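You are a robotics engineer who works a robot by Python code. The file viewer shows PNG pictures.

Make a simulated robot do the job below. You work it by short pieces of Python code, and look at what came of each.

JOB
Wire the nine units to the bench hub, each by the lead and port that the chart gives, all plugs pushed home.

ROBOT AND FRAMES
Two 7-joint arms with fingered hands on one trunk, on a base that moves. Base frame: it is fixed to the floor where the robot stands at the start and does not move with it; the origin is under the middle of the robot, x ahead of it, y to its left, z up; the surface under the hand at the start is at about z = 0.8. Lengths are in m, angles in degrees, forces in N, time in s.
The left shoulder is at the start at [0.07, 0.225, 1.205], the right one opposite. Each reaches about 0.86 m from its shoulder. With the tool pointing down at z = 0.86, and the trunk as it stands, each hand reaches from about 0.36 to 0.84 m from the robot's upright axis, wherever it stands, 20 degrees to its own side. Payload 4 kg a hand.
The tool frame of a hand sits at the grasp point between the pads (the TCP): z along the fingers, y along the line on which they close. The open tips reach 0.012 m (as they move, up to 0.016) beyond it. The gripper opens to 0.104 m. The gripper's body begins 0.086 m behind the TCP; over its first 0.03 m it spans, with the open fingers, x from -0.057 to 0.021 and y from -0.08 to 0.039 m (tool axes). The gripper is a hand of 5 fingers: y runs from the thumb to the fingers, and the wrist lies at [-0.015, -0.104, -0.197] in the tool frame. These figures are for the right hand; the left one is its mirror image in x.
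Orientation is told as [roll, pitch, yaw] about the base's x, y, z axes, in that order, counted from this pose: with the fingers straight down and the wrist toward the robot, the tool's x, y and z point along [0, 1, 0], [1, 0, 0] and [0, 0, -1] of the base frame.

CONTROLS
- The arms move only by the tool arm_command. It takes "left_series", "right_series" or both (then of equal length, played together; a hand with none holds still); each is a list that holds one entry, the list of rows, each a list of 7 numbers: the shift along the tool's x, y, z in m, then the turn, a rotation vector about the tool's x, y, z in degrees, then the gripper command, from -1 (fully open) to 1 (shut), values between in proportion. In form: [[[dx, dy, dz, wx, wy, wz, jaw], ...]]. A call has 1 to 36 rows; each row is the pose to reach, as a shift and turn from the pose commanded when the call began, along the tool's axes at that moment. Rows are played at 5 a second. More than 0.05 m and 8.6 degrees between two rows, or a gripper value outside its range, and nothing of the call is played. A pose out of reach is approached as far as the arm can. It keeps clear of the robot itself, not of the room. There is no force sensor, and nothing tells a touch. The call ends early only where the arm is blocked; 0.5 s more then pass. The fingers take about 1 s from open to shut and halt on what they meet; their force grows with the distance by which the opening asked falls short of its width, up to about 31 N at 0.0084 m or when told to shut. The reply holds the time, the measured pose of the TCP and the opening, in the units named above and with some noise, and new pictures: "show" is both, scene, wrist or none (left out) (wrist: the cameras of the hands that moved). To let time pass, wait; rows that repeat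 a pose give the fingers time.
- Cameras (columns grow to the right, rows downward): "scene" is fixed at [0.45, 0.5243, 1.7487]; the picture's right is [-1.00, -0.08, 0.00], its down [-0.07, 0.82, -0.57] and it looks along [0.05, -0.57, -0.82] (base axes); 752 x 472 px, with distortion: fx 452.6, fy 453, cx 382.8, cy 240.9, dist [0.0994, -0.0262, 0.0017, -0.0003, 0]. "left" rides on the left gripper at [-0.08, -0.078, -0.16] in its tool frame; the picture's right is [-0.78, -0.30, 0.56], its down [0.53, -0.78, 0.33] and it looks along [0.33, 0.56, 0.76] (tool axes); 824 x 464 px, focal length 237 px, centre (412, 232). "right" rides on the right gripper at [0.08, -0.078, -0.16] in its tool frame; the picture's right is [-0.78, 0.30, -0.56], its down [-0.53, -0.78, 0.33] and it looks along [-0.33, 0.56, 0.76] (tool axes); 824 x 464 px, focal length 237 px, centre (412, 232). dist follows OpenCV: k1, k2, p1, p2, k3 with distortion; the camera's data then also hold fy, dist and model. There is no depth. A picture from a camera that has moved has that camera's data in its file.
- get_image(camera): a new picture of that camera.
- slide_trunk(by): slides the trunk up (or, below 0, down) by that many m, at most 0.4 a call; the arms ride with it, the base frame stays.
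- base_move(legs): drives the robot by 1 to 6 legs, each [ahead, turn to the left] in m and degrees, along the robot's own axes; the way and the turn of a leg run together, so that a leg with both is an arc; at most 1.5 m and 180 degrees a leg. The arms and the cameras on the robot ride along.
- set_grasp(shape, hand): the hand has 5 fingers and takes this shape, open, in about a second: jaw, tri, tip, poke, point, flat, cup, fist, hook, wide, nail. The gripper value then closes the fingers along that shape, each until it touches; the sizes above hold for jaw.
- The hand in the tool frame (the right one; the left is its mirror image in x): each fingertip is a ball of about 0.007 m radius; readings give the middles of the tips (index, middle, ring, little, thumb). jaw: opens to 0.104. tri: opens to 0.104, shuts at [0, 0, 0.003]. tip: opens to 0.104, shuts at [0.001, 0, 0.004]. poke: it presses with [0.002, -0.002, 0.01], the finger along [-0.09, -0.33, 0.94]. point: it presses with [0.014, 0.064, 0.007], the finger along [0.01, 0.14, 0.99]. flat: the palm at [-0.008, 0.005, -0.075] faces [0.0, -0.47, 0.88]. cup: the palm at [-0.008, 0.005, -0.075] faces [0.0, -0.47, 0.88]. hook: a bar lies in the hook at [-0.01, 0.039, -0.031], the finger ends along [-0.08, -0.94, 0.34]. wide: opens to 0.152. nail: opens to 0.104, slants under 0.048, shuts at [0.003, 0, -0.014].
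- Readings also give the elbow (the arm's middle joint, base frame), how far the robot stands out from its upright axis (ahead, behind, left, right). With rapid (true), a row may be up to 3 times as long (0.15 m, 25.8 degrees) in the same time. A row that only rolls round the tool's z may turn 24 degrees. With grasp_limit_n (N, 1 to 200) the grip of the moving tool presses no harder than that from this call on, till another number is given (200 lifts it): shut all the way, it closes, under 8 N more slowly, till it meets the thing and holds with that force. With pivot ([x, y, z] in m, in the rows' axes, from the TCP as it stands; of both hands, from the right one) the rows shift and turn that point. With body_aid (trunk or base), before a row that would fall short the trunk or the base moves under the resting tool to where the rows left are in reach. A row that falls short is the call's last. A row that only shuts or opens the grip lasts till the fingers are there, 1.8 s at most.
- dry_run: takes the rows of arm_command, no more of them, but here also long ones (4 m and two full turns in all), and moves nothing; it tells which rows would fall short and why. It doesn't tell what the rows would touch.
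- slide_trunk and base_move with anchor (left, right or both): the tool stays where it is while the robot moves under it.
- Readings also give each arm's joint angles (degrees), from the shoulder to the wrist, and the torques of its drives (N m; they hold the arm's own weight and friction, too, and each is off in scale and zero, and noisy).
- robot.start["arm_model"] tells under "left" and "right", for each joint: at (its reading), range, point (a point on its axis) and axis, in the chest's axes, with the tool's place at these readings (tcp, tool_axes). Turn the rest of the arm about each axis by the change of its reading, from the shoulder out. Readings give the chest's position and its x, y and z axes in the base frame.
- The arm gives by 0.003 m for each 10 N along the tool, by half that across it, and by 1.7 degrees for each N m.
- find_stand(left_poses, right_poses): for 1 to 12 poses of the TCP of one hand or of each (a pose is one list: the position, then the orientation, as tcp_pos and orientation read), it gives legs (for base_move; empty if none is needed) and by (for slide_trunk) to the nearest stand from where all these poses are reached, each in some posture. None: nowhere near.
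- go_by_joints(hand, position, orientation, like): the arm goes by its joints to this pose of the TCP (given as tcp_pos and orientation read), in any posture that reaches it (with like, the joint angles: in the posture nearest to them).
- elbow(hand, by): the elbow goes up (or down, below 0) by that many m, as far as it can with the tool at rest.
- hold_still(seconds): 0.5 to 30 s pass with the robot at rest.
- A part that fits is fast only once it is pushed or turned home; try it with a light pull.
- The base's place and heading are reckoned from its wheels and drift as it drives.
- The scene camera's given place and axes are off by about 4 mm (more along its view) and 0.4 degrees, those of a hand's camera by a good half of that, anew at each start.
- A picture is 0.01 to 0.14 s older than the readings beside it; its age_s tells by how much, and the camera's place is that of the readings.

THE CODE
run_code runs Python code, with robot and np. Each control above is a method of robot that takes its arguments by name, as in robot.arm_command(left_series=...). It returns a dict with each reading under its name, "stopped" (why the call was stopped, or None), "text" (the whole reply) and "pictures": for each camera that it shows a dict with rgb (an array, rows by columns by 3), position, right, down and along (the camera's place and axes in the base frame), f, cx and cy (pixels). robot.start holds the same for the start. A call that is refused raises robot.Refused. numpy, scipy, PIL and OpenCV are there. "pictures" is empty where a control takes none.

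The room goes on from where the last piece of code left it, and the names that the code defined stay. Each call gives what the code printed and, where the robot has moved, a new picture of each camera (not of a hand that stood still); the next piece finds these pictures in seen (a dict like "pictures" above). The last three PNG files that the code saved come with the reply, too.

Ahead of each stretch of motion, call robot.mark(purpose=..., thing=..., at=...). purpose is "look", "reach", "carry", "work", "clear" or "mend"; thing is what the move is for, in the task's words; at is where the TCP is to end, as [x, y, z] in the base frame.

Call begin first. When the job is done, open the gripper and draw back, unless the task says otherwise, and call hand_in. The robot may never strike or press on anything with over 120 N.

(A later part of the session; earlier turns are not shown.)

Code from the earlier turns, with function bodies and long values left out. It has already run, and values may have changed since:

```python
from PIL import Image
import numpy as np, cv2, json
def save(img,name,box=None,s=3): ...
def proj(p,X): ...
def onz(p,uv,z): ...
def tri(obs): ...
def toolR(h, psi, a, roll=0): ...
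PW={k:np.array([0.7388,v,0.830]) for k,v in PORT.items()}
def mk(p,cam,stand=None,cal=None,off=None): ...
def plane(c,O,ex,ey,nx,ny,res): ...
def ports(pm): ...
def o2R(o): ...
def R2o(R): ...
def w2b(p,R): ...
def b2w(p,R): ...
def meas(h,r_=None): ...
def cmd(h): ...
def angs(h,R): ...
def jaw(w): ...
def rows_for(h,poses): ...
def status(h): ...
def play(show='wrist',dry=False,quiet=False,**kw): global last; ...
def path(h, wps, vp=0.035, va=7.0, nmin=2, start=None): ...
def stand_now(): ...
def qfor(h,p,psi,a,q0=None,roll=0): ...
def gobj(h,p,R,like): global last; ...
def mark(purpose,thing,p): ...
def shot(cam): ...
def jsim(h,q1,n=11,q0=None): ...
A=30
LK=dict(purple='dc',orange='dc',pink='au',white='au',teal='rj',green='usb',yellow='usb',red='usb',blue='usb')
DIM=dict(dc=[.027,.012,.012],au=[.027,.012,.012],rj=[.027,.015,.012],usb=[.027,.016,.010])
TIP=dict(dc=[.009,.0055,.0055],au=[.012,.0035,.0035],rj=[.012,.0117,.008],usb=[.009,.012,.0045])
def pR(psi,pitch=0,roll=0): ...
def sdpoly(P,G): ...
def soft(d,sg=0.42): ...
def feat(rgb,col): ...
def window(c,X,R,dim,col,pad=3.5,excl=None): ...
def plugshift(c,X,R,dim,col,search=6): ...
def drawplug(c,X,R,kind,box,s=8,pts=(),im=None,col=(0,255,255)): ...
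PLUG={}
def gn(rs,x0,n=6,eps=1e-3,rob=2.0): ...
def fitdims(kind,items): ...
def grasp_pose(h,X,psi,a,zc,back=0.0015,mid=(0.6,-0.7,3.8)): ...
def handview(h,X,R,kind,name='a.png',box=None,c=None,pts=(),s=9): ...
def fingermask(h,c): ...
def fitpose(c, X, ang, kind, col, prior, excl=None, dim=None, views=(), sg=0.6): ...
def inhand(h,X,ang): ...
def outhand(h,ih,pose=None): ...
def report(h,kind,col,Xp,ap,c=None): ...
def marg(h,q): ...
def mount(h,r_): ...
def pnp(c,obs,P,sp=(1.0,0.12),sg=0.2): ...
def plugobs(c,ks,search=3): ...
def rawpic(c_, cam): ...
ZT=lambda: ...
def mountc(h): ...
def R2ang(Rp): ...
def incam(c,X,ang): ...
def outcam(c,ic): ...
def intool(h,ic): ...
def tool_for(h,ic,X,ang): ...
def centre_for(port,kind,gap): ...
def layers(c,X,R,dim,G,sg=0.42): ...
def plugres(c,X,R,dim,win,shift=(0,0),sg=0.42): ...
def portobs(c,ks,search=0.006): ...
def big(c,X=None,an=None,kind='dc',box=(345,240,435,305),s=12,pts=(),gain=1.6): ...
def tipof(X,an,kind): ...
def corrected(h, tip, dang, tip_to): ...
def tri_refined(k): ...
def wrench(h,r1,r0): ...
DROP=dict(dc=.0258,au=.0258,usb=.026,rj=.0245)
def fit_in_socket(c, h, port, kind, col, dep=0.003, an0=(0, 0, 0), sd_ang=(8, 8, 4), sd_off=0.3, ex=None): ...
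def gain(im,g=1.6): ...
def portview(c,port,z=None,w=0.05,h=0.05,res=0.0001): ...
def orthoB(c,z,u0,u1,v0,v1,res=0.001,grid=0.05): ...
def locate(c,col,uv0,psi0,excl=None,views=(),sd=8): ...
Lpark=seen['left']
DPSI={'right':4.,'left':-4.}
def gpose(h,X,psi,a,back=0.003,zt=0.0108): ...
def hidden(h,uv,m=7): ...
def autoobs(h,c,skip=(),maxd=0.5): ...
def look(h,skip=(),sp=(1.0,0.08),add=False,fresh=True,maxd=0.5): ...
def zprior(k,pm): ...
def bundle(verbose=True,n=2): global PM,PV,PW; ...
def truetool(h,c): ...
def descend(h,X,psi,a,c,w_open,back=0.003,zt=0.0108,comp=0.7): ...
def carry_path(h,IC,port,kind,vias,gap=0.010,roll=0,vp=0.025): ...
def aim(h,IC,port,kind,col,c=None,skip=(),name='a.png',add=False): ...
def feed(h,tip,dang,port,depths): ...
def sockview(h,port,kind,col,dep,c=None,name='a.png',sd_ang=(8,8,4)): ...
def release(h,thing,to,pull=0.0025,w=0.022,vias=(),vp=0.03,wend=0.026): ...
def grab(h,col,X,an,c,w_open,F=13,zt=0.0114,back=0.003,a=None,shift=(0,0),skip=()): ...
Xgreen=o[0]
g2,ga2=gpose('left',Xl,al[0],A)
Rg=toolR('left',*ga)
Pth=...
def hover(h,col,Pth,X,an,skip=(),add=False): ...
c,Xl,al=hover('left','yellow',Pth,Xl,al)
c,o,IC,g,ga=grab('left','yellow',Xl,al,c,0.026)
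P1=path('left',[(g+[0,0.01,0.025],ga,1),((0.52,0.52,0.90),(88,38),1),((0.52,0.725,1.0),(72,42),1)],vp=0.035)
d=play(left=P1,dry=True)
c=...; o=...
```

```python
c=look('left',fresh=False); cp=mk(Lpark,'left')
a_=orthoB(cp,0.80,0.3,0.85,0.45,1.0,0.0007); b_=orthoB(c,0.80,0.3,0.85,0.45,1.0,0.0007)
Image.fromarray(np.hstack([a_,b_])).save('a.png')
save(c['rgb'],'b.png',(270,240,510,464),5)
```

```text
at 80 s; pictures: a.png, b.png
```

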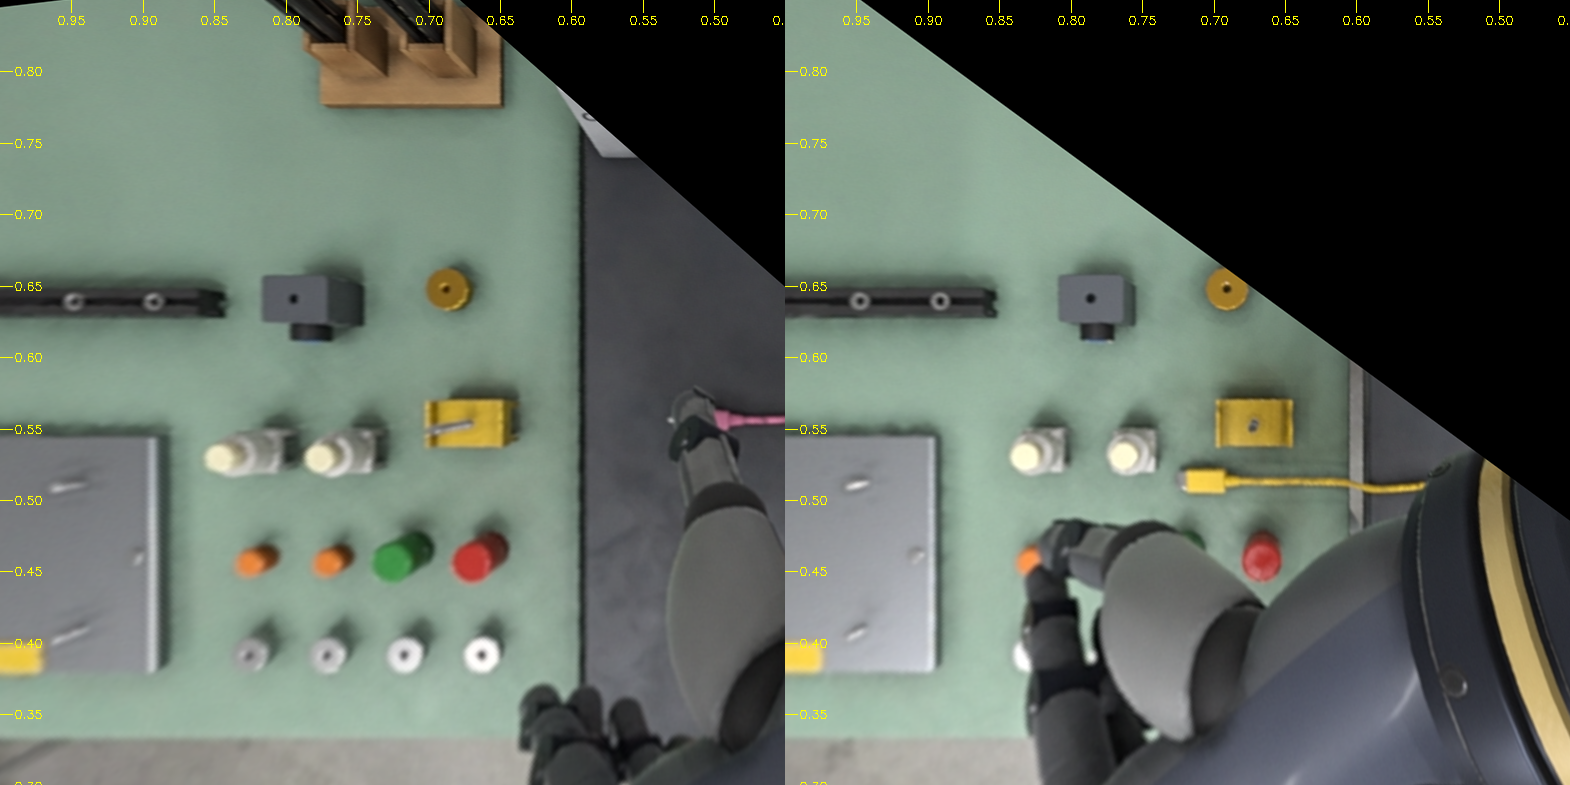

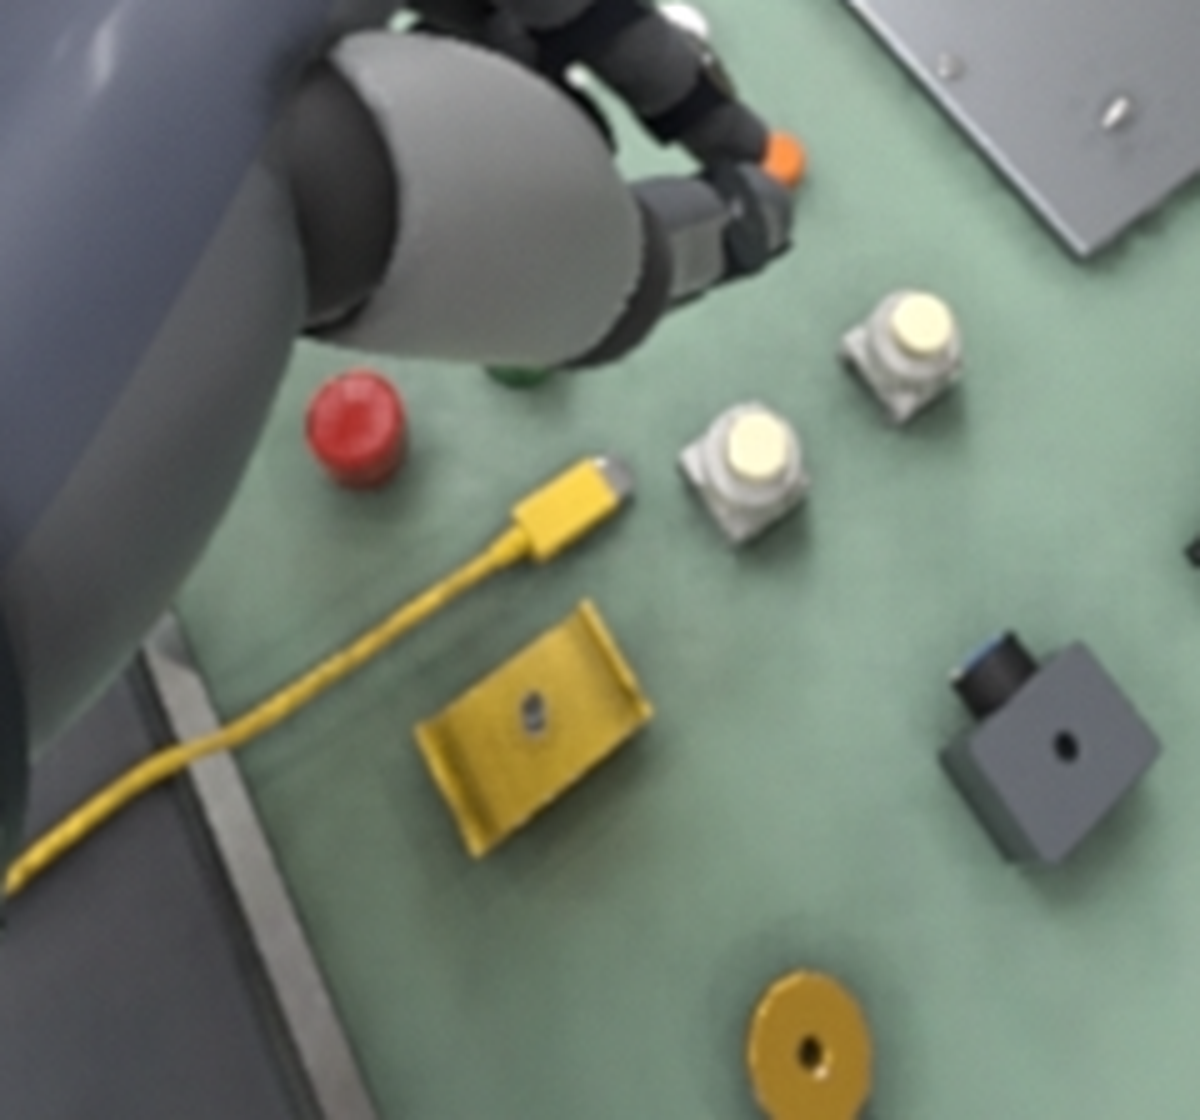

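```python
c_far=c; PLUG['yellowR']['moved']=True; PLUG['pinkR']['moved']=True
def cordpts(c,col,v_list,u0,z,w=0.03):
    out=[]
    for v in v_list:
        us=np.arange(u0-w,u0+w,0.0002); uv=proj(c,np.c_[us,np.full(len(us),v),np.full(len(us),z)])-0.5
        f=feat(cv2.remap(c['rgb'],uv[None,:,0].astype(np.float32),uv[None,:,1].astype(np.float32),cv2.INTER_CUBIC)[0],col); j=f.argmax()
        wgt=np.clip(f-0.5*(f.max()+np.median(f)),0,None)*(abs(us-us[j])<0.006); out.append((v,round((wgt*us).sum()/wgt.sum(),4),int(f.max())))
    return out
print(cordpts(c,'yellow',[0.57,0.58,0.59,0.6,0.61,0.62,0.63,0.64],0.51,0.802,0.015))
gp=np.array([0.510,0.610,0.805]); mark('mend','cord of the yellow lead',gp)
Pth=path('left',[((0.512,0.62,0.90),(86,30),jaw(0.022)),(gp+[0,0,0.03],(88,25),jaw(0.022))],vp=0.035)
d=play(left=Pth+[(gp,Pth[-1][1],Pth[-1][2])],dry=True)
if 'every row' in d['text']:
    play(left=Pth); c=look('left'); handview('left',None,None,'usb',c=c,box=(340,200,500,360),s=6)
    for z in(0.798,0.802): print(z,cordpts(c,'yellow',[0.6,0.61,0.62,0.63,0.64],0.51,z,0.015),cordpts(c_far,'yellow',[0.6,0.61,0.62,0.63,0.64],0.51,z,0.015))
    Image.fromarray(orthoB(c,0.80,0.42,0.62,0.5,0.8,0.0003)).save('b.png')
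```

```text
[(0.57, np.float64(0.5083), 109), (0.58, np.float64(0.5076), 90), (0.59, np.float64(0.508), 102), (0.6, np.float64(0.5102), 73), (0.61, np.float64(0.5123), 90), (0.62, np.float64(0.5128), 99), (0.63, np.float64(0.5128), 82), (0.64, np.float64(0.5132), 84)]
9 rows: every row is in reach
left fingertips at the last pose, as now bent (base frame): [[0.672, 0.424, 0.801], [0.671, 0.391, 0.844], [0.668, 0.373, 0.844], [0.664, 0.361, 0.846], [0.684, 0.418, 0.801]]
left t 82.3 stop None pos [0.5104 0.6106 0.8342] ang [88.  25.1  0.2] err mm [ 0.4  0.6 -0.8] deg [0.1 0.2 0. ] open 0.0218
   q [88.8, 66.6, -125.4, 87.5, -92.6, 97.2, 33.3] tq [12.53, 1.49, 6.72, 1.51, -0.32, 1.08, -0.15] idx [ 0.2 17.4  4.3] thumb [ -0.8 -17.8   3.2] chest z 1.2053
pnp ['pinkL'] drop [] [ 0.6   0.21  0.1  -0.    0.01 -0.01] [0.47 0.6  0.81] 0.01
tips [0.493  0.6128 0.8303] [0.5282 0.6121 0.8316]
0.798 [(0.6, np.float64(0.5196), 8), (0.61, np.float64(0.5212), 9), (0.62, np.float64(0.5105), 37), (0.63, np.float64(0.5118), 101), (0.64, np.float64(0.512), 109)] [(0.6, np.float64(0.5096), 73), (0.61, np.float64(0.5116), 90), (0.62, np.float64(0.512), 99), (0.63, np.float64(0.512), 82), (0.64, np.float64(0.5124), 84)]
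0.802 [(0.6, np.float64(0.5204), 8), (0.61, np.float64(0.5219), 9), (0.62, np.float64(0.5121), 39), (0.63, np.float64(0.5132), 101), (0.64, np.float64(0.5134), 108)] [(0.6, np.float64(0.5102), 73), (0.61, np.float64(0.5123), 90), (0.62, np.float64(0.5128), 99), (0.63, np.float64(0.5128), 82), (0.64, np.float64(0.5132), 84)]
at 82 s; pictures: scene, left, a.png, b.png
```

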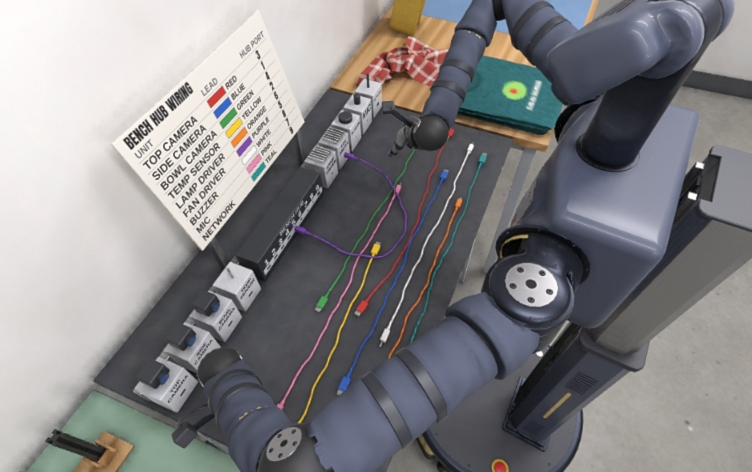

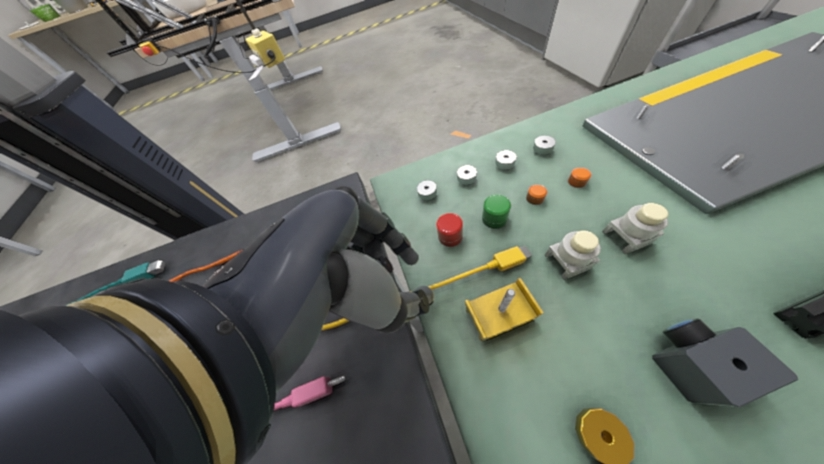

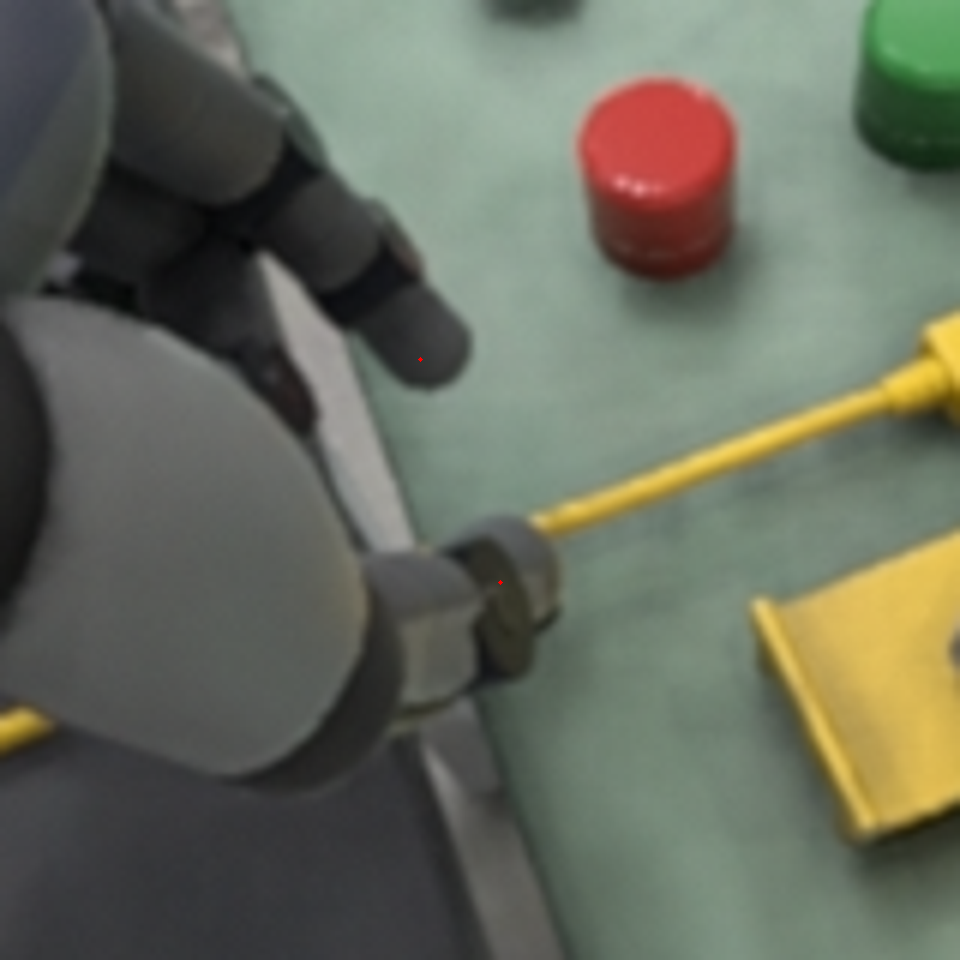

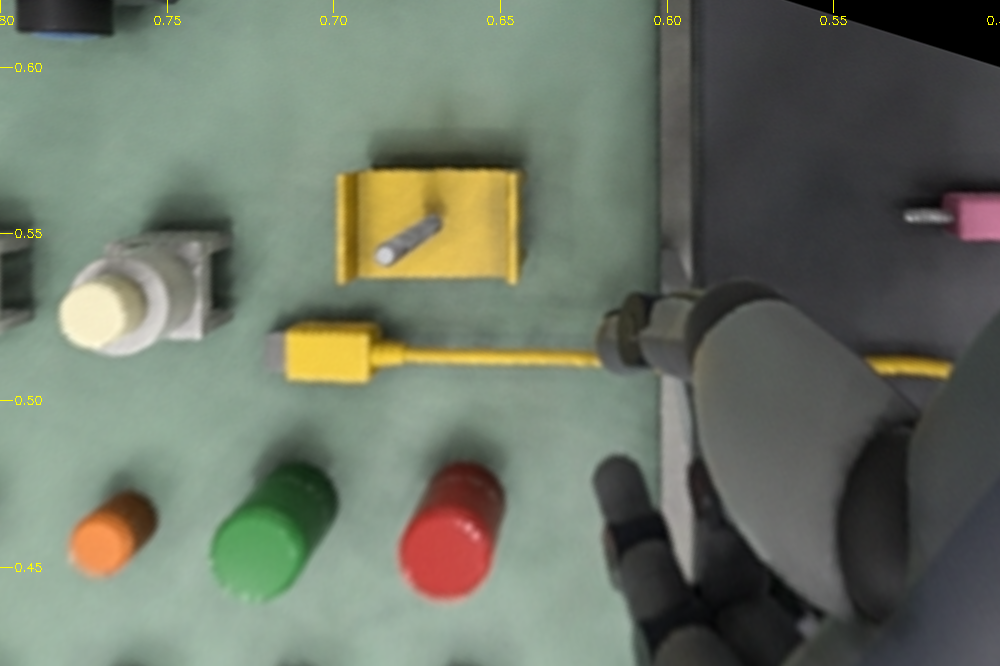

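```python
gp=np.array([0.5115,0.610,0.8052]); Rg=toolR('left',88,25)
play(left=path('left',[(gp,(88,25),jaw(0.02))],vp=0.012,nmin=3)+[(gp,Rg,jaw(0.012)),(gp,Rg,1),(gp,Rg,1)],grasp_limit_n=10)
c=shot('left'); c1=c
play(left=path('left',[(gp+[0,-0.002,0.035],(88,25),1)],vp=0.012,nmin=3))
c=shot('left')
Image.fromarray(np.hstack([big(x,box=(370,220,560,340),s=4,gain=1.1) for x in(c1,c)])).save('a.png')
```

```text
left t 85.6 stop None pos [0.5115 0.6113 0.8042] ang [88.  25.1  0.1] err mm [ 0.   1.3 -1. ] deg [0.1 0.1 0. ] open 0.0
   q [84.3, 63.7, -125.4, 83.6, -92.2, 93.1, 33.1] tq [11.87, 2.7, 6.13, 0.85, -0.18, 1.05, -0.06] idx [-1.1  2.3  4.3] thumb [ 0.9 -4.9  4.5] chest z 1.2053
left t 87.1 stop None pos [0.5107 0.6078 0.8402] ang [88.  25.1  0.1] err mm [-0.8 -0.2  0. ] deg [0.1 0.1 0. ] open 0.0
   q [88.8, 67.0, -124.2, 88.3, -92.9, 98.3, 33.7] tq [11.17, 0.86, 6.5, 1.07, -0.2, 1.07, -0.06] idx [-3.  -0.7  1.8] thumb [ 6.1 -2.4  2.4] chest z 1.2053
at 87 s; pictures: scene, left, a.png
```

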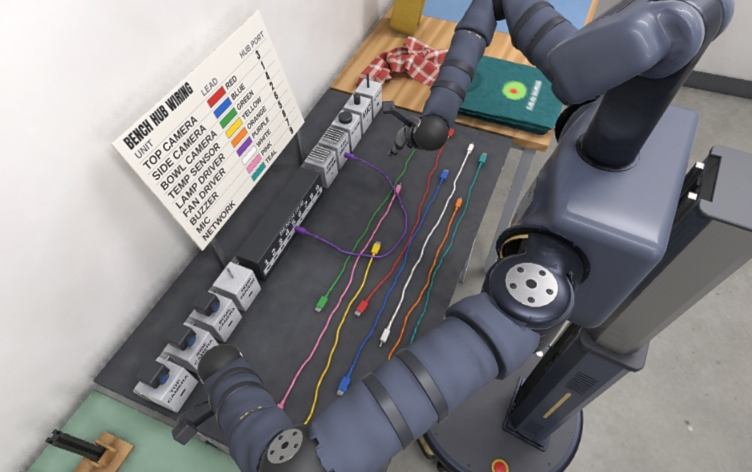

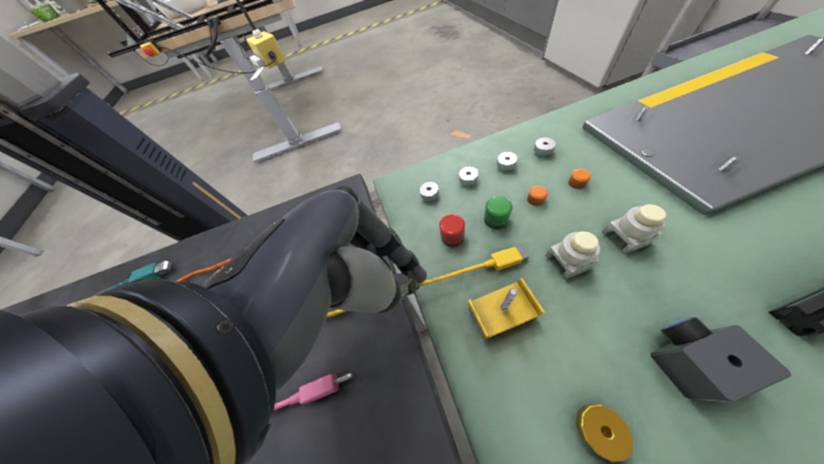

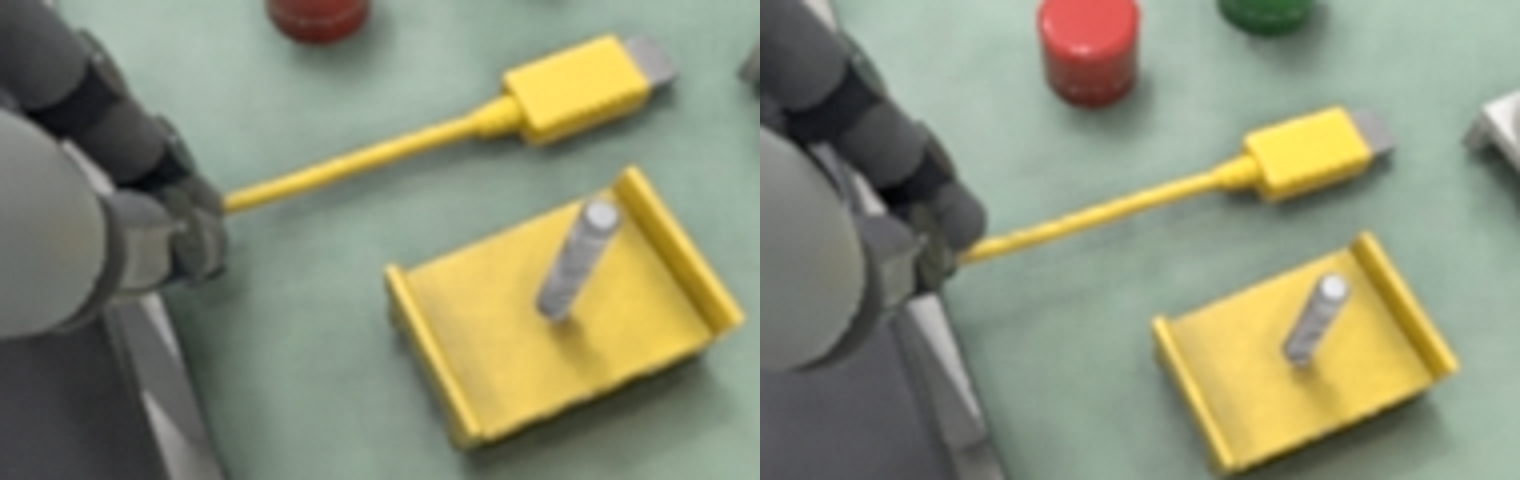

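```python
c_now=c
def rect(cc,u,v,z,w=0.06,h=0.06,res=0.0003): return plane(cc,[u,v,z],[0,-1,0],[-1,0,0],int(w/res),int(h/res),res).astype(np.float32)
def ncc(a_,b_): a_=a_-a_.mean((0,1)); b_=b_-b_.mean((0,1)); return (a_*b_).sum()/np.sqrt((a_**2).sum()*(b_**2).sum())
for nm,(u,v,w_) in dict(disc=(0.65,0.69,0.05),platecorner=(0.545,0.90,0.04),washer=(0.39,0.67,0.035),plug=(0.512,0.70,0.04)).items():
    zs=np.arange(0.76,0.815,0.001); sc=[ncc(rect(c_far if nm!='washer' else c1,u,v,z,w_,w_),rect(cp if nm!='plug' else c1,u,v,z,w_,w_)) for z in zs]; print(nm,zs[np.argmax(sc)].round(3),np.max(sc).round(3))
ob=[]
for cc in(c_far,c1,c_now):
    X0=onz(cc,{id(c_far):(384,342),id(c1):(514,242.5),id(c_now):(506,258.5)}[id(cc)],0.79); f=plugshift(cc,X0,pR(90,-8),DIM['usb'],'yellow'); ob.append((cc,f[0]))
print(tri(ob))
for z in(0.794,0.798,0.802):
    print(z,[[x[1] for x in cordpts(cc,'yellow',[0.625,0.64,0.66],0.51,z,0.015)] for cc in(c_far,c1,c_now)])
```

```text
disc 0.793 0.417
platecorner 0.789 0.891
washer 0.795 0.957
plug 0.793 0.91
(array([0.50860576, 0.70515782, 0.78357282]), [array([-1.4, -0.5]), array([-1.2,  0.7]), array([3.1, 0.4])])
0.794 [[np.float64(0.5114), np.float64(0.5117), np.float64(0.5114)], [np.float64(0.5071), np.float64(0.5083), np.float64(0.5095)], [np.float64(0.5032), np.float64(0.5045), np.float64(0.5061)]]
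0.798 [[np.float64(0.5121), np.float64(0.5124), np.float64(0.5122)], [np.float64(0.5088), np.float64(0.5101), np.float64(0.5113)], [np.float64(0.5048), np.float64(0.5061), np.float64(0.5077)]]
0.802 [[np.float64(0.5128), np.float64(0.5132), np.float64(0.5129)], [np.float64(0.5106), np.float64(0.5119), np.float64(0.5131)], [np.float64(0.5063), np.float64(0.5077), np.float64(0.5093)]]
at 87 s; pictures: none, as the robot has not moved
```

```python
gp=np.array([0.505,0.6085,0.7995]); Rg=toolR('left',85,15)
Pth=path('left',[(gp+[0,0,0.028],(85,15),jaw(0.024)),(gp,(85,15),jaw(0.024))],vp=0.012,nmin=3)
d=play(left=Pth,dry=True)
if 'every row' in d['text']:
    play(left=Pth[:3]+[Pth[2]]*0,quiet=True) if False else None
    play(left=Pth+[(gp,Rg,jaw(0.010)),(gp,Rg,jaw(0.0005))],grasp_limit_n=3)
    c1=shot('left')
    play(left=path('left',[(gp+[0,-0.002,0.04],(85,15),jaw(0.0005))],vp=0.012,nmin=3))
    c=shot('left')
    Image.fromarray(np.hstack([big(x,box=(370,220,560,340),s=4,gain=1.1) for x in(c1,c)])).save('a.png')
```

```text
6 rows: every row is in reach
left fingertips at the last pose, as now bent (base frame): [[0.674, 0.421, 0.798], [0.666, 0.397, 0.848], [0.661, 0.38, 0.852], [0.658, 0.368, 0.855], [0.671, 0.413, 0.796]]
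left t 90.8 stop None pos [0.5047 0.6079 0.7978] ang [85.  15.   0.1] err mm [-0.3 -0.6 -1.7] deg [0.  0.1 0. ] open 0.0
   q [83.8, 67.7, -123.1, 83.9, -89.8, 90.8, 21.9] tq [11.66, 3.0, 6.78, 1.13, -0.16, 0.99, 0.0] idx [-2.5  5.7  3.9] thumb [ 0.6 -8.9  4.2] chest z 1.2053
left t 92.2 stop None pos [0.5054 0.6053 0.8402] ang [84.8 14.9  0.2] err mm [ 0.4 -1.2  0.7] deg [-0.1  0.2 -0.2] open 0.0
   q [89.4, 71.1, -122.5, 88.7, -90.3, 96.5, 22.7] tq [11.3, 0.78, 7.69, 0.86, -0.16, 1.06, 0.02] idx [-2.8  3.4  4.5] thumb [ 0.6 -8.9  4.2] chest z 1.208
at 92 s; pictures: scene, left, a.png
```

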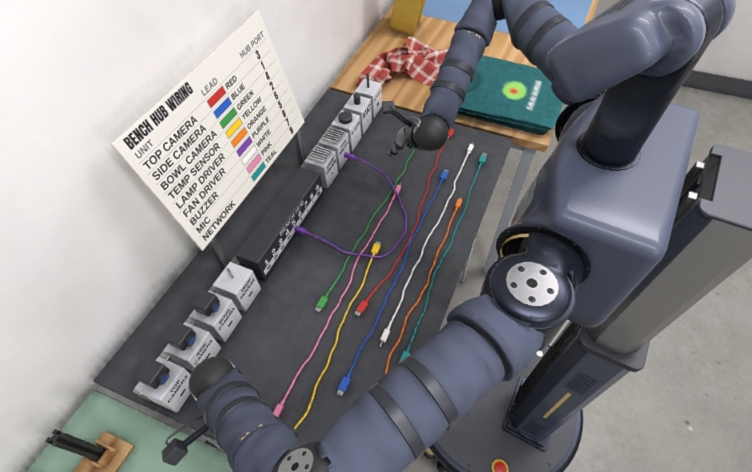

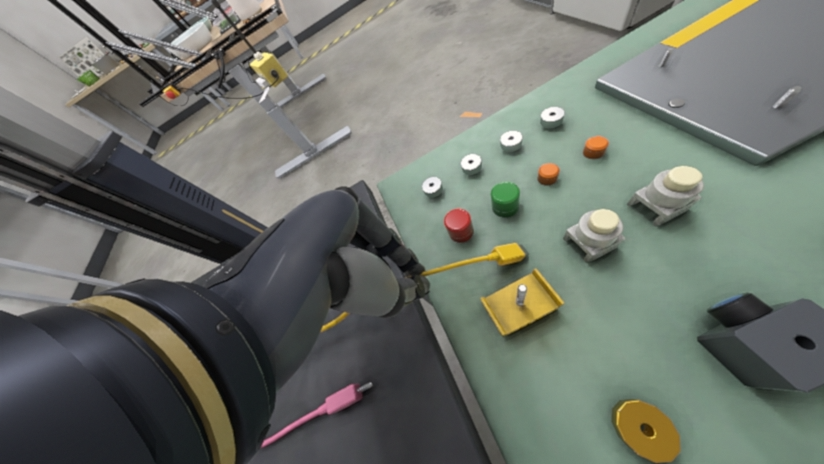

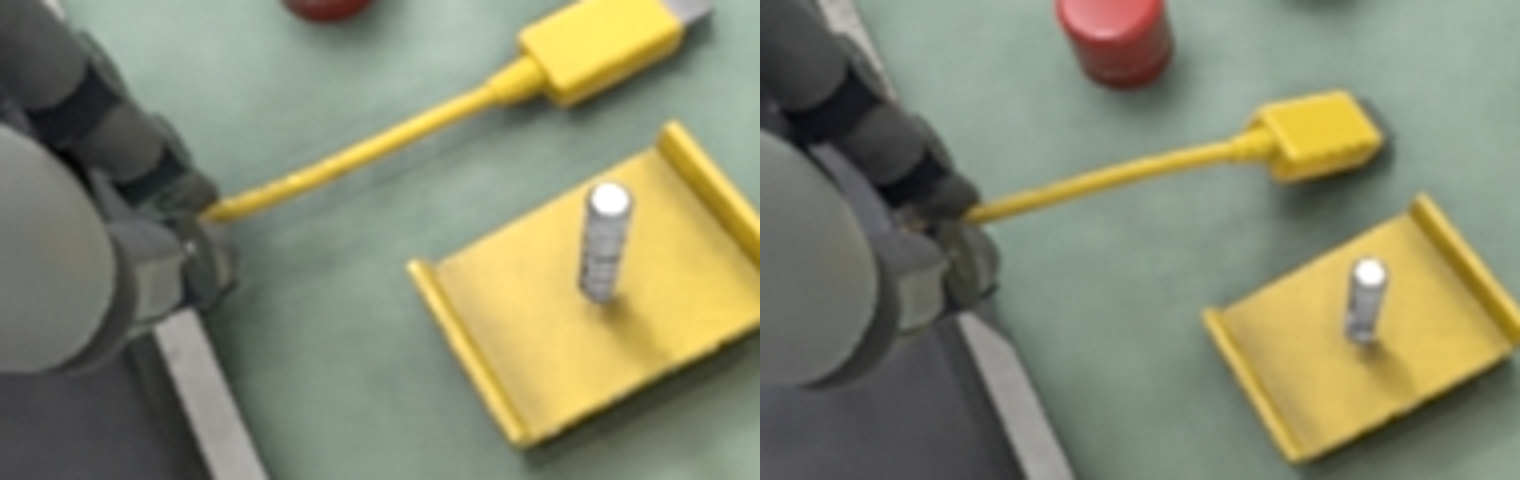

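```python
jc=jaw(0.0005)
Pth=path('left',[((0.505,0.595,0.91),(82,18),jc),((0.51,0.595,1.03),(68,22),jc)],vp=0.025)
d=play(left=Pth,dry=True)
if 'every row' in d['text']:
    play(left=Pth); c=shot('left'); cs=shot('scene')
    Image.fromarray(big(c,box=(340,200,560,400),s=4,gain=1.1)).save('a.png'); Image.fromarray(orthoB(cs,0.805,0.3,0.8,-0.45,0.6,0.0007)).save('b.png')
```

```text
10 rows: left hand would fall short: row 9, 10 (row 9: joint 3, 6 at its end (1 is at the shoulder); short by 0.017 m and 3.0 degrees; another posture of the arm reaches the last pose; with body_aid the robot looks for a place from which the rows are in reach)
left fingertips at the last pose, as now bent (base frame): [[0.671, 0.41, 1.027], [0.656, 0.381, 1.076], [0.647, 0.365, 1.077], [0.64, 0.356, 1.078], [0.68, 0.4, 1.026]]
at 92 s; pictures: scene
```

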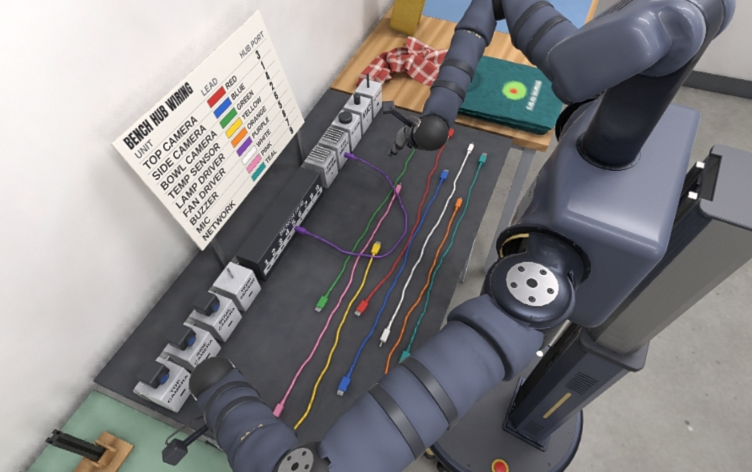

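```python
for e_,psi,a_,ro in(((0.51,0.595,1.03),62,38,0),((0.51,0.595,1.03),55,45,0),((0.51,0.60,1.02),60,38,-12),((0.51,0.61,1.0),55,38,-15)):
    Pth=path('left',[((0.505,0.595,0.91),(80,22,0),jc),(e_,(psi,a_,ro),jc)],vp=0.025)
    d=play(left=Pth,dry=True)
    if 'every row' in d['text']:
        play(left=Pth); c=shot('left'); cs=shot('scene')
        Image.fromarray(big(c,box=(340,200,560,400),s=4,gain=1.1)).save('a.png'); Image.fromarray(orthoB(cs,0.805,0.3,0.8,-0.45,0.6,0.0007)).save('b.png'); break
```

```text
10 rows: left hand would fall short: row 8, 9, 10 (row 8: joint 3, 6 at its end (1 is at the shoulder); short by 0.01 m and 2.0 degrees; another posture of the arm reaches the last pose; with body_aid the robot looks for a place from which the rows are in reach)
left fingertips at the last pose, as now bent (base frame): [[0.672, 0.41, 1.028], [0.646, 0.375, 1.066], [0.635, 0.36, 1.063], [0.627, 0.352, 1.06], [0.68, 0.4, 1.027]]
10 rows: left hand would fall short: row 8, 9, 10 (row 8: joint 3, 6 at its end (1 is at the shoulder); short by 0.015 m and 5.0 degrees; another posture of the arm reaches the last pose; with body_aid the robot looks for a place from which the rows are in reach)
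left fingertips at the last pose, as now bent (base frame): [[0.673, 0.41, 1.029], [0.639, 0.376, 1.061], [0.627, 0.363, 1.056], [0.619, 0.356, 1.051], [0.68, 0.399, 1.027]]
9 rows: left hand would fall short: row 8, 9 (row 8: joint 3, 6 at its end (1 is at the shoulder); short by 0.01 m and 3.0 degrees; another posture of the arm reaches the last pose; with body_aid the robot looks for a place from which the rows are in reach)
left fingertips at the last pose, as now bent (base frame): [[0.674, 0.414, 1.017], [0.641, 0.386, 1.056], [0.63, 0.372, 1.053], [0.623, 0.363, 1.051], [0.682, 0.404, 1.019]]
10 rows: every row is in reach
left fingertips at the last pose, as now bent (base frame): [[0.678, 0.424, 0.997], [0.641, 0.4, 1.036], [0.629, 0.386, 1.033], [0.621, 0.378, 1.031], [0.685, 0.412, 0.999]]
left t 94.8 stop None pos [0.5107 0.6116 0.9998] ang [ 55.1  38.  -15.2] err mm [ 0.7  1.6 -0.2] deg [-0.1 -0.2  0.1] open 0.0
   q [106.4, 93.9, -113.0, 127.9, -124.8, 113.1, 17.0] tq [6.7, -4.38, 8.11, 2.08, -0.67, 0.76, -0.01] idx [-2.2  3.5  3.6] thumb [ 0.6 -8.9  4.2] chest z 1.2026
at 95 s; pictures: scene, left, a.png, b.png
```

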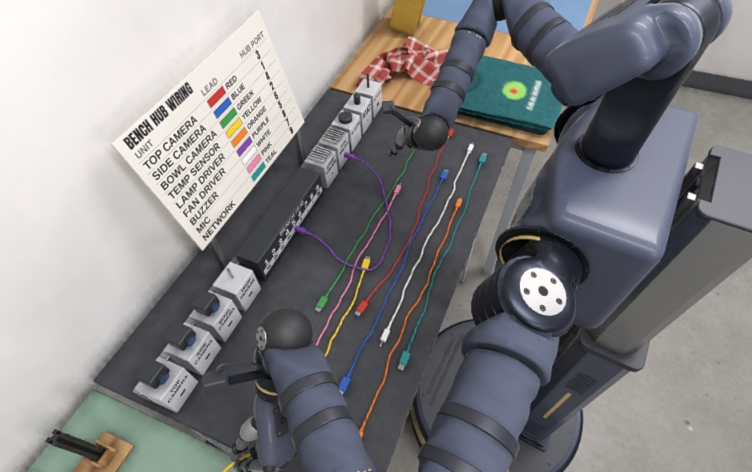

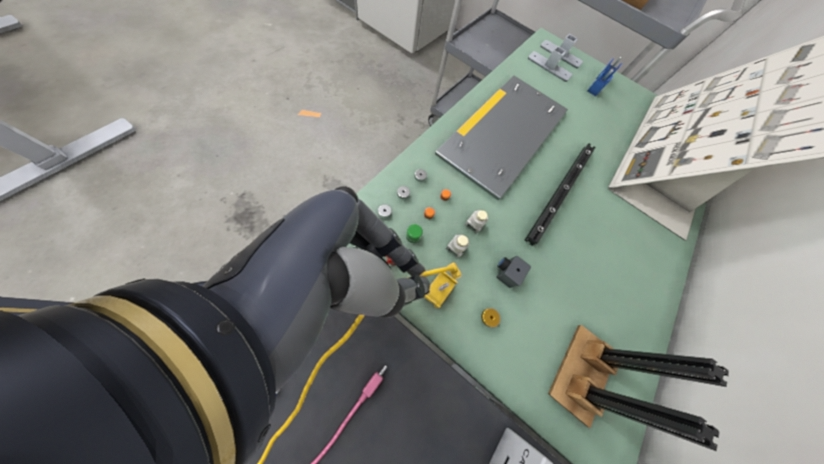

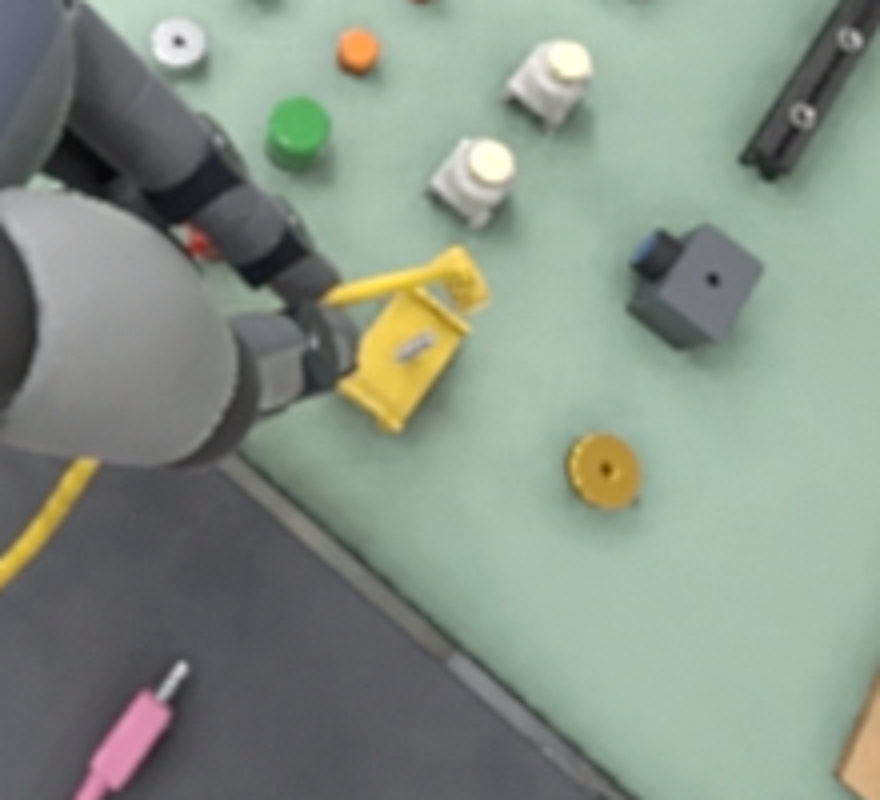

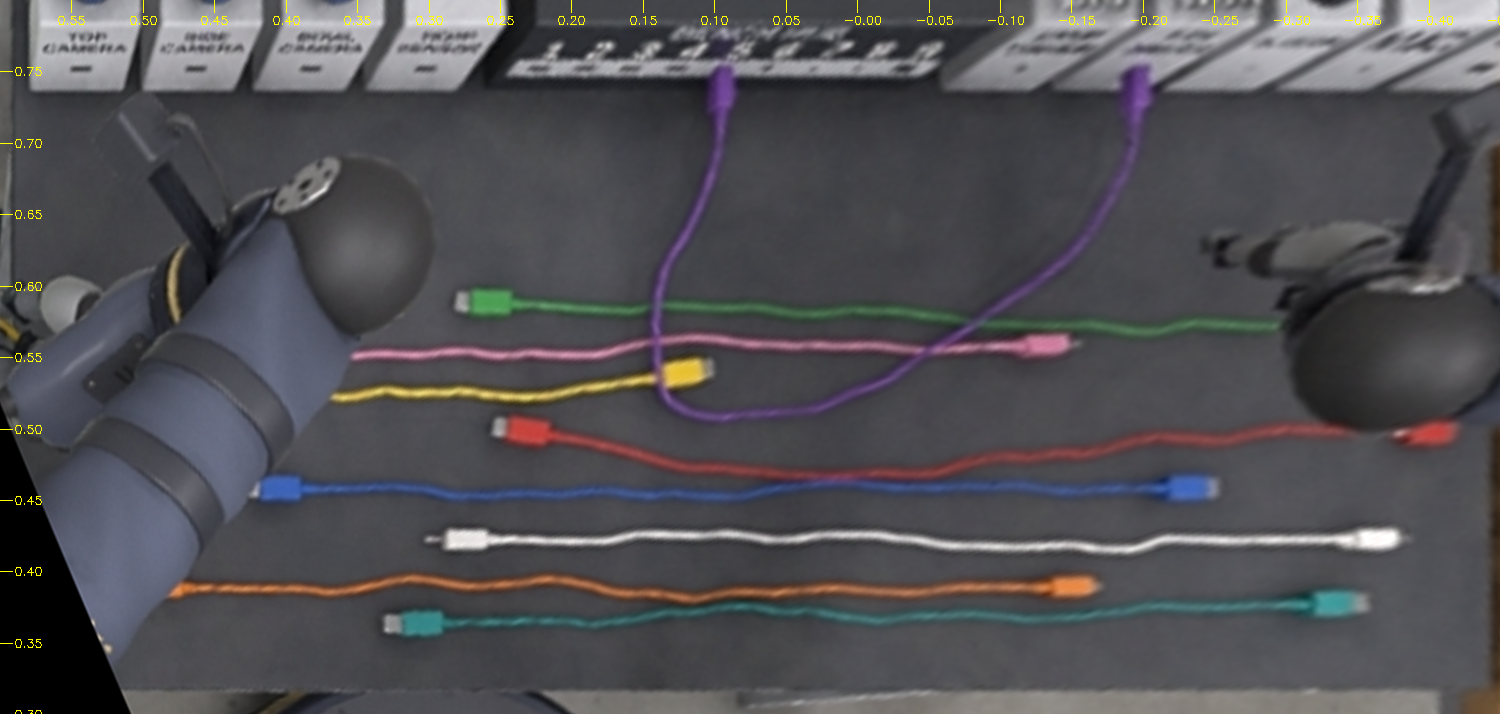

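```python
gp2=np.array([0.645,0.116,0.815]); mark('mend','purple cord lying on the yellow plug',gp2)
Pth=path('right',[((0.63,0.04,0.90),(5,25),jaw(0.03)),(gp2+[0,0,0.035],(2,20),jaw(0.03))],vp=0.035)
d=play(right=Pth+[(gp2,Pth[-1][1],Pth[-1][2])],dry=True)
def cord3d(cams,col,us,v0,z0):
    # the cord crosses the plane u=const: find (v,z) where it is seen in every camera
    out=[]
    for u in us:
        vs=np.arange(v0-0.04,v0+0.04,0.0005); zs=np.arange(0.80,0.85,0.0005); V,Z=np.meshgrid(vs,zs); sc=np.ones(V.shape)
        for cc in cams:
            uv=proj(cc,np.c_[np.full(V.size,u),V.ravel(),Z.ravel()])-0.5
            f=feat(cv2.remap(cc['rgb'],uv[:,0].reshape(V.shape).astype(np.float32),uv[:,1].reshape(V.shape).astype(np.float32),cv2.INTER_CUBIC),col); sc*=np.clip(f-np.median(f),0,None)
        j=np.unravel_index(sc.argmax(),sc.shape); out.append((u,round(V[j],4),round(Z[j],4),int(sc.max())))
    return out
cs0=cs
if 'every row' in d['text']:
    play(right=Pth); c=look('right'); handview('right',None,None,'dc',c=c,box=(320,200,480,360),s=6)
    print(cord3d([cs0,c],'purple',[0.64,0.65,0.66,0.67,0.68,0.69],0.115,0.82))
```

```text
12 rows: every row is in reach
right fingertips at the last pose, as now bent (base frame): [[0.646, -0.113, 0.811], [0.628, -0.082, 0.857], [0.612, -0.074, 0.858], [0.6, -0.07, 0.861], [0.657, -0.073, 0.812]]
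right t 97.6 stop None pos [0.6453 0.1156 0.8491] ang [ 1.7 19.7 -0.1] err mm [ 0.3 -0.4 -0.9] deg [-0.1  0.3 -0.3] open 0.0277
   q [74.4, -12.0, -103.5, 67.8, -126.0, 108.0, -8.0] tq [15.22, -2.97, 7.89, 1.52, -0.71, 0.46, 0.01] idx [ 0.2 22.2  4.4] thumb [ -0.2 -22.2   3. ] chest z 1.2039
pnp ['p1', 'p2', 'p3', 'p4', 'p6', 'p7', 'p8', 'p9', 'LAMP', 'BUZZ', 'orangeR'] drop [] [-1.    0.51  0.75  0.02 -0.13  0.02] [0.21 0.22 0.11] 0.11
tips [0.6476 0.0935 0.8451] [0.6454 0.1379 0.8462]
[(0.64, np.float64(0.1135), np.float64(0.8), 272), (0.65, np.float64(0.1125), np.float64(0.8055), 1118), (0.66, np.float64(0.12), np.float64(0.8345), 1041), (0.67, np.float64(0.1095), np.float64(0.8165), 1310), (0.68, np.float64(0.1105), np.float64(0.8245), 1346), (0.69, np.float64(0.1175), np.float64(0.8435), 1697)]
at 98 s; pictures: scene, right, a.png
```

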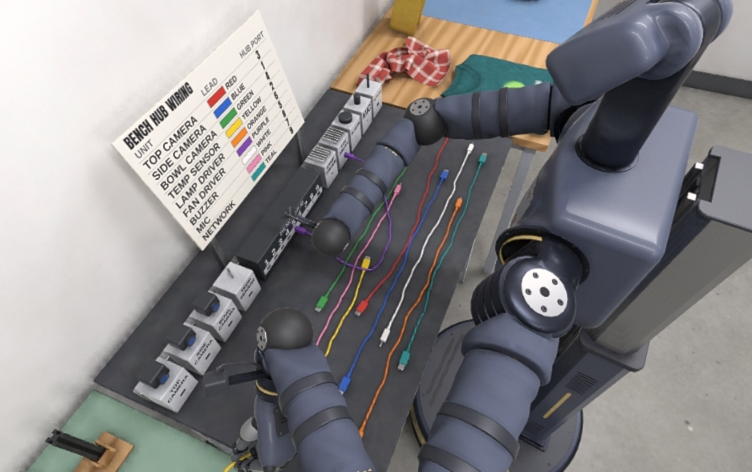

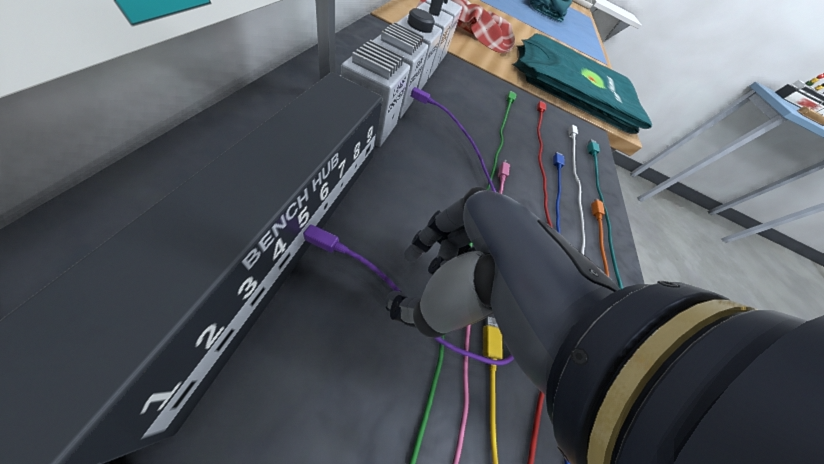

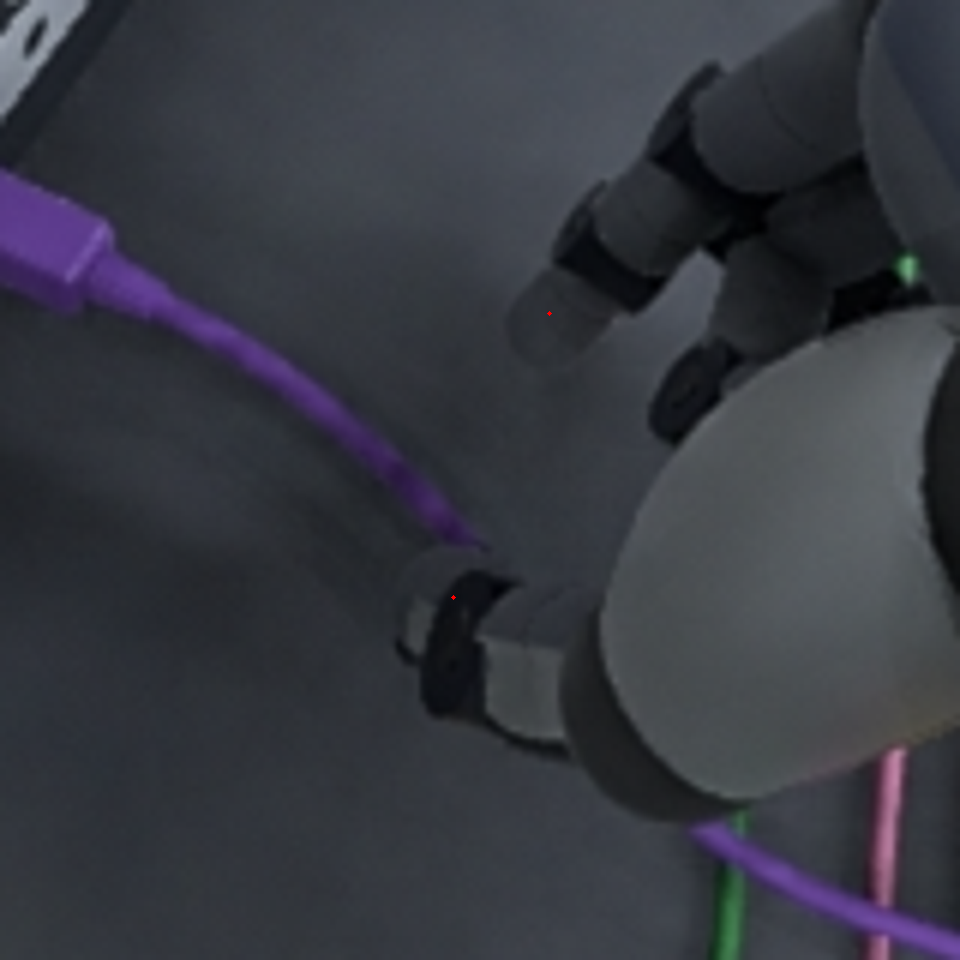

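```python
cs=shot('scene'); cl=shot('left'); cr=shot('right')
save(cs['rgb'],'a.png',s=2)
save(cl['rgb'],'b.png',s=1.8)
save(cr['rgb'],'c.png',s=1.8)
for h in('left','right'): print(h,np.round(cmd(h)[0],4),np.round(angs(h,cmd(h)[1]),1))
print(DIM,TIP,DROP,DPSI); print(PLUG)
```

```text
left [0.51 0.61 1.  ] [ 55.  38. -15.]
right [0.645 0.116 0.85 ] [ 2. 20.  0.]
{'dc': [0.027, 0.0117, 0.01], 'au': [0.027, 0.0118, 0.0095], 'rj': [0.0265, 0.015, 0.011], 'usb': [0.027, 0.0158, 0.008]} {'dc': [0.0095, 0.0055, 0.0055], 'au': [0.012, 0.0035, 0.0035], 'rj': [0.012, 0.0117, 0.008], 'usb': [0.0095, 0.012, 0.0045]} {'dc': 0.026, 'au': 0.026, 'usb': 0.0261, 'rj': 0.0243} {'right': 3.5, 'left': -3.5}
{'purpleL': {'col': 'purple', 'X': array([0.69355272, 0.43905774, 0.8067577 ]), 'psi': 84, 'moved': True}, 'purpleR': {'col': 'purple', 'X': array([ 0.63549064, -0.18850583,  0.80578698]), 'psi': -95.5, 'moved': True}, 'greenL': {'col': 'green', 'X': array([0.58740543, 0.25747416, 0.80503733]), 'psi': 87.5, 'moved': True}, 'greenR': {'col': 'green', 'X': array([ 0.57003169, -0.37664152,  0.80499193]), 'psi': -91.3}, 'pinkL': {'col': 'pink', 'X': array([0.55578638, 0.50331117, 0.8058105 ]), 'psi': 90.0}, 'pinkR': {'col': 'pink', 'X': array([ 0.55688753, -0.13011739,  0.80560139]), 'psi': -89.6, 'moved': True}, 'yellowL': {'col': 'yellow', 'X': array([0.51960031, 0.35000856, 0.80493336]), 'psi': 90.0, 'moved': True}, 'yellowR': {'col': 'yellow', 'X': array([ 0.53946876, -0.28234441,  0.80485018]), 'psi': -87.5, 'moved': True}, 'redL': {'col': 'red', 'X': array([0.49839125, 0.23444415, 0.80494138]), 'psi': 90.0, 'moved': True}, 'redR': {'col': 'red', 'X': array([ 0.49799208, -0.39874389,  0.80472017]), 'psi': -89.4}, 'blueL': {'col': 'blue', 'X': array([0.45767996, 0.40362266, 0.80479403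]), 'psi': 90.0}, 'blueR': {'col': 'blue', 'X': array([ 0.45814034, -0.2288997 ,  0.80499995]), 'psi': -89.4}, 'whiteL': {'col': 'white', 'X': array([0.4217982 , 0.27546545, 0.80570295]), 'psi': 90.0}, 'whiteR': {'col': 'white', 'X': array([ 0.42200224, -0.3591225 ,  0.80542415]), 'psi': -89.2}, 'orangeL': {'col': 'orange', 'X': array([0.38790187, 0.48656719, 0.80588118]), 'psi': 90.0}, 'orangeR': {'col': 'orange', 'X': array([ 0.38884772, -0.14666847,  0.80494037]), 'psi': -89.8}, 'tealL': {'col': 'teal', 'X': array([0.36302206, 0.30553318, 0.80688727]), 'psi': 92}, 'tealR': {'col': 'teal', 'X': array([ 0.37687168, -0.32691168,  0.80622653]), 'psi': -88.3}}
at 99 s; pictures: a.png, b.png, c.png
```

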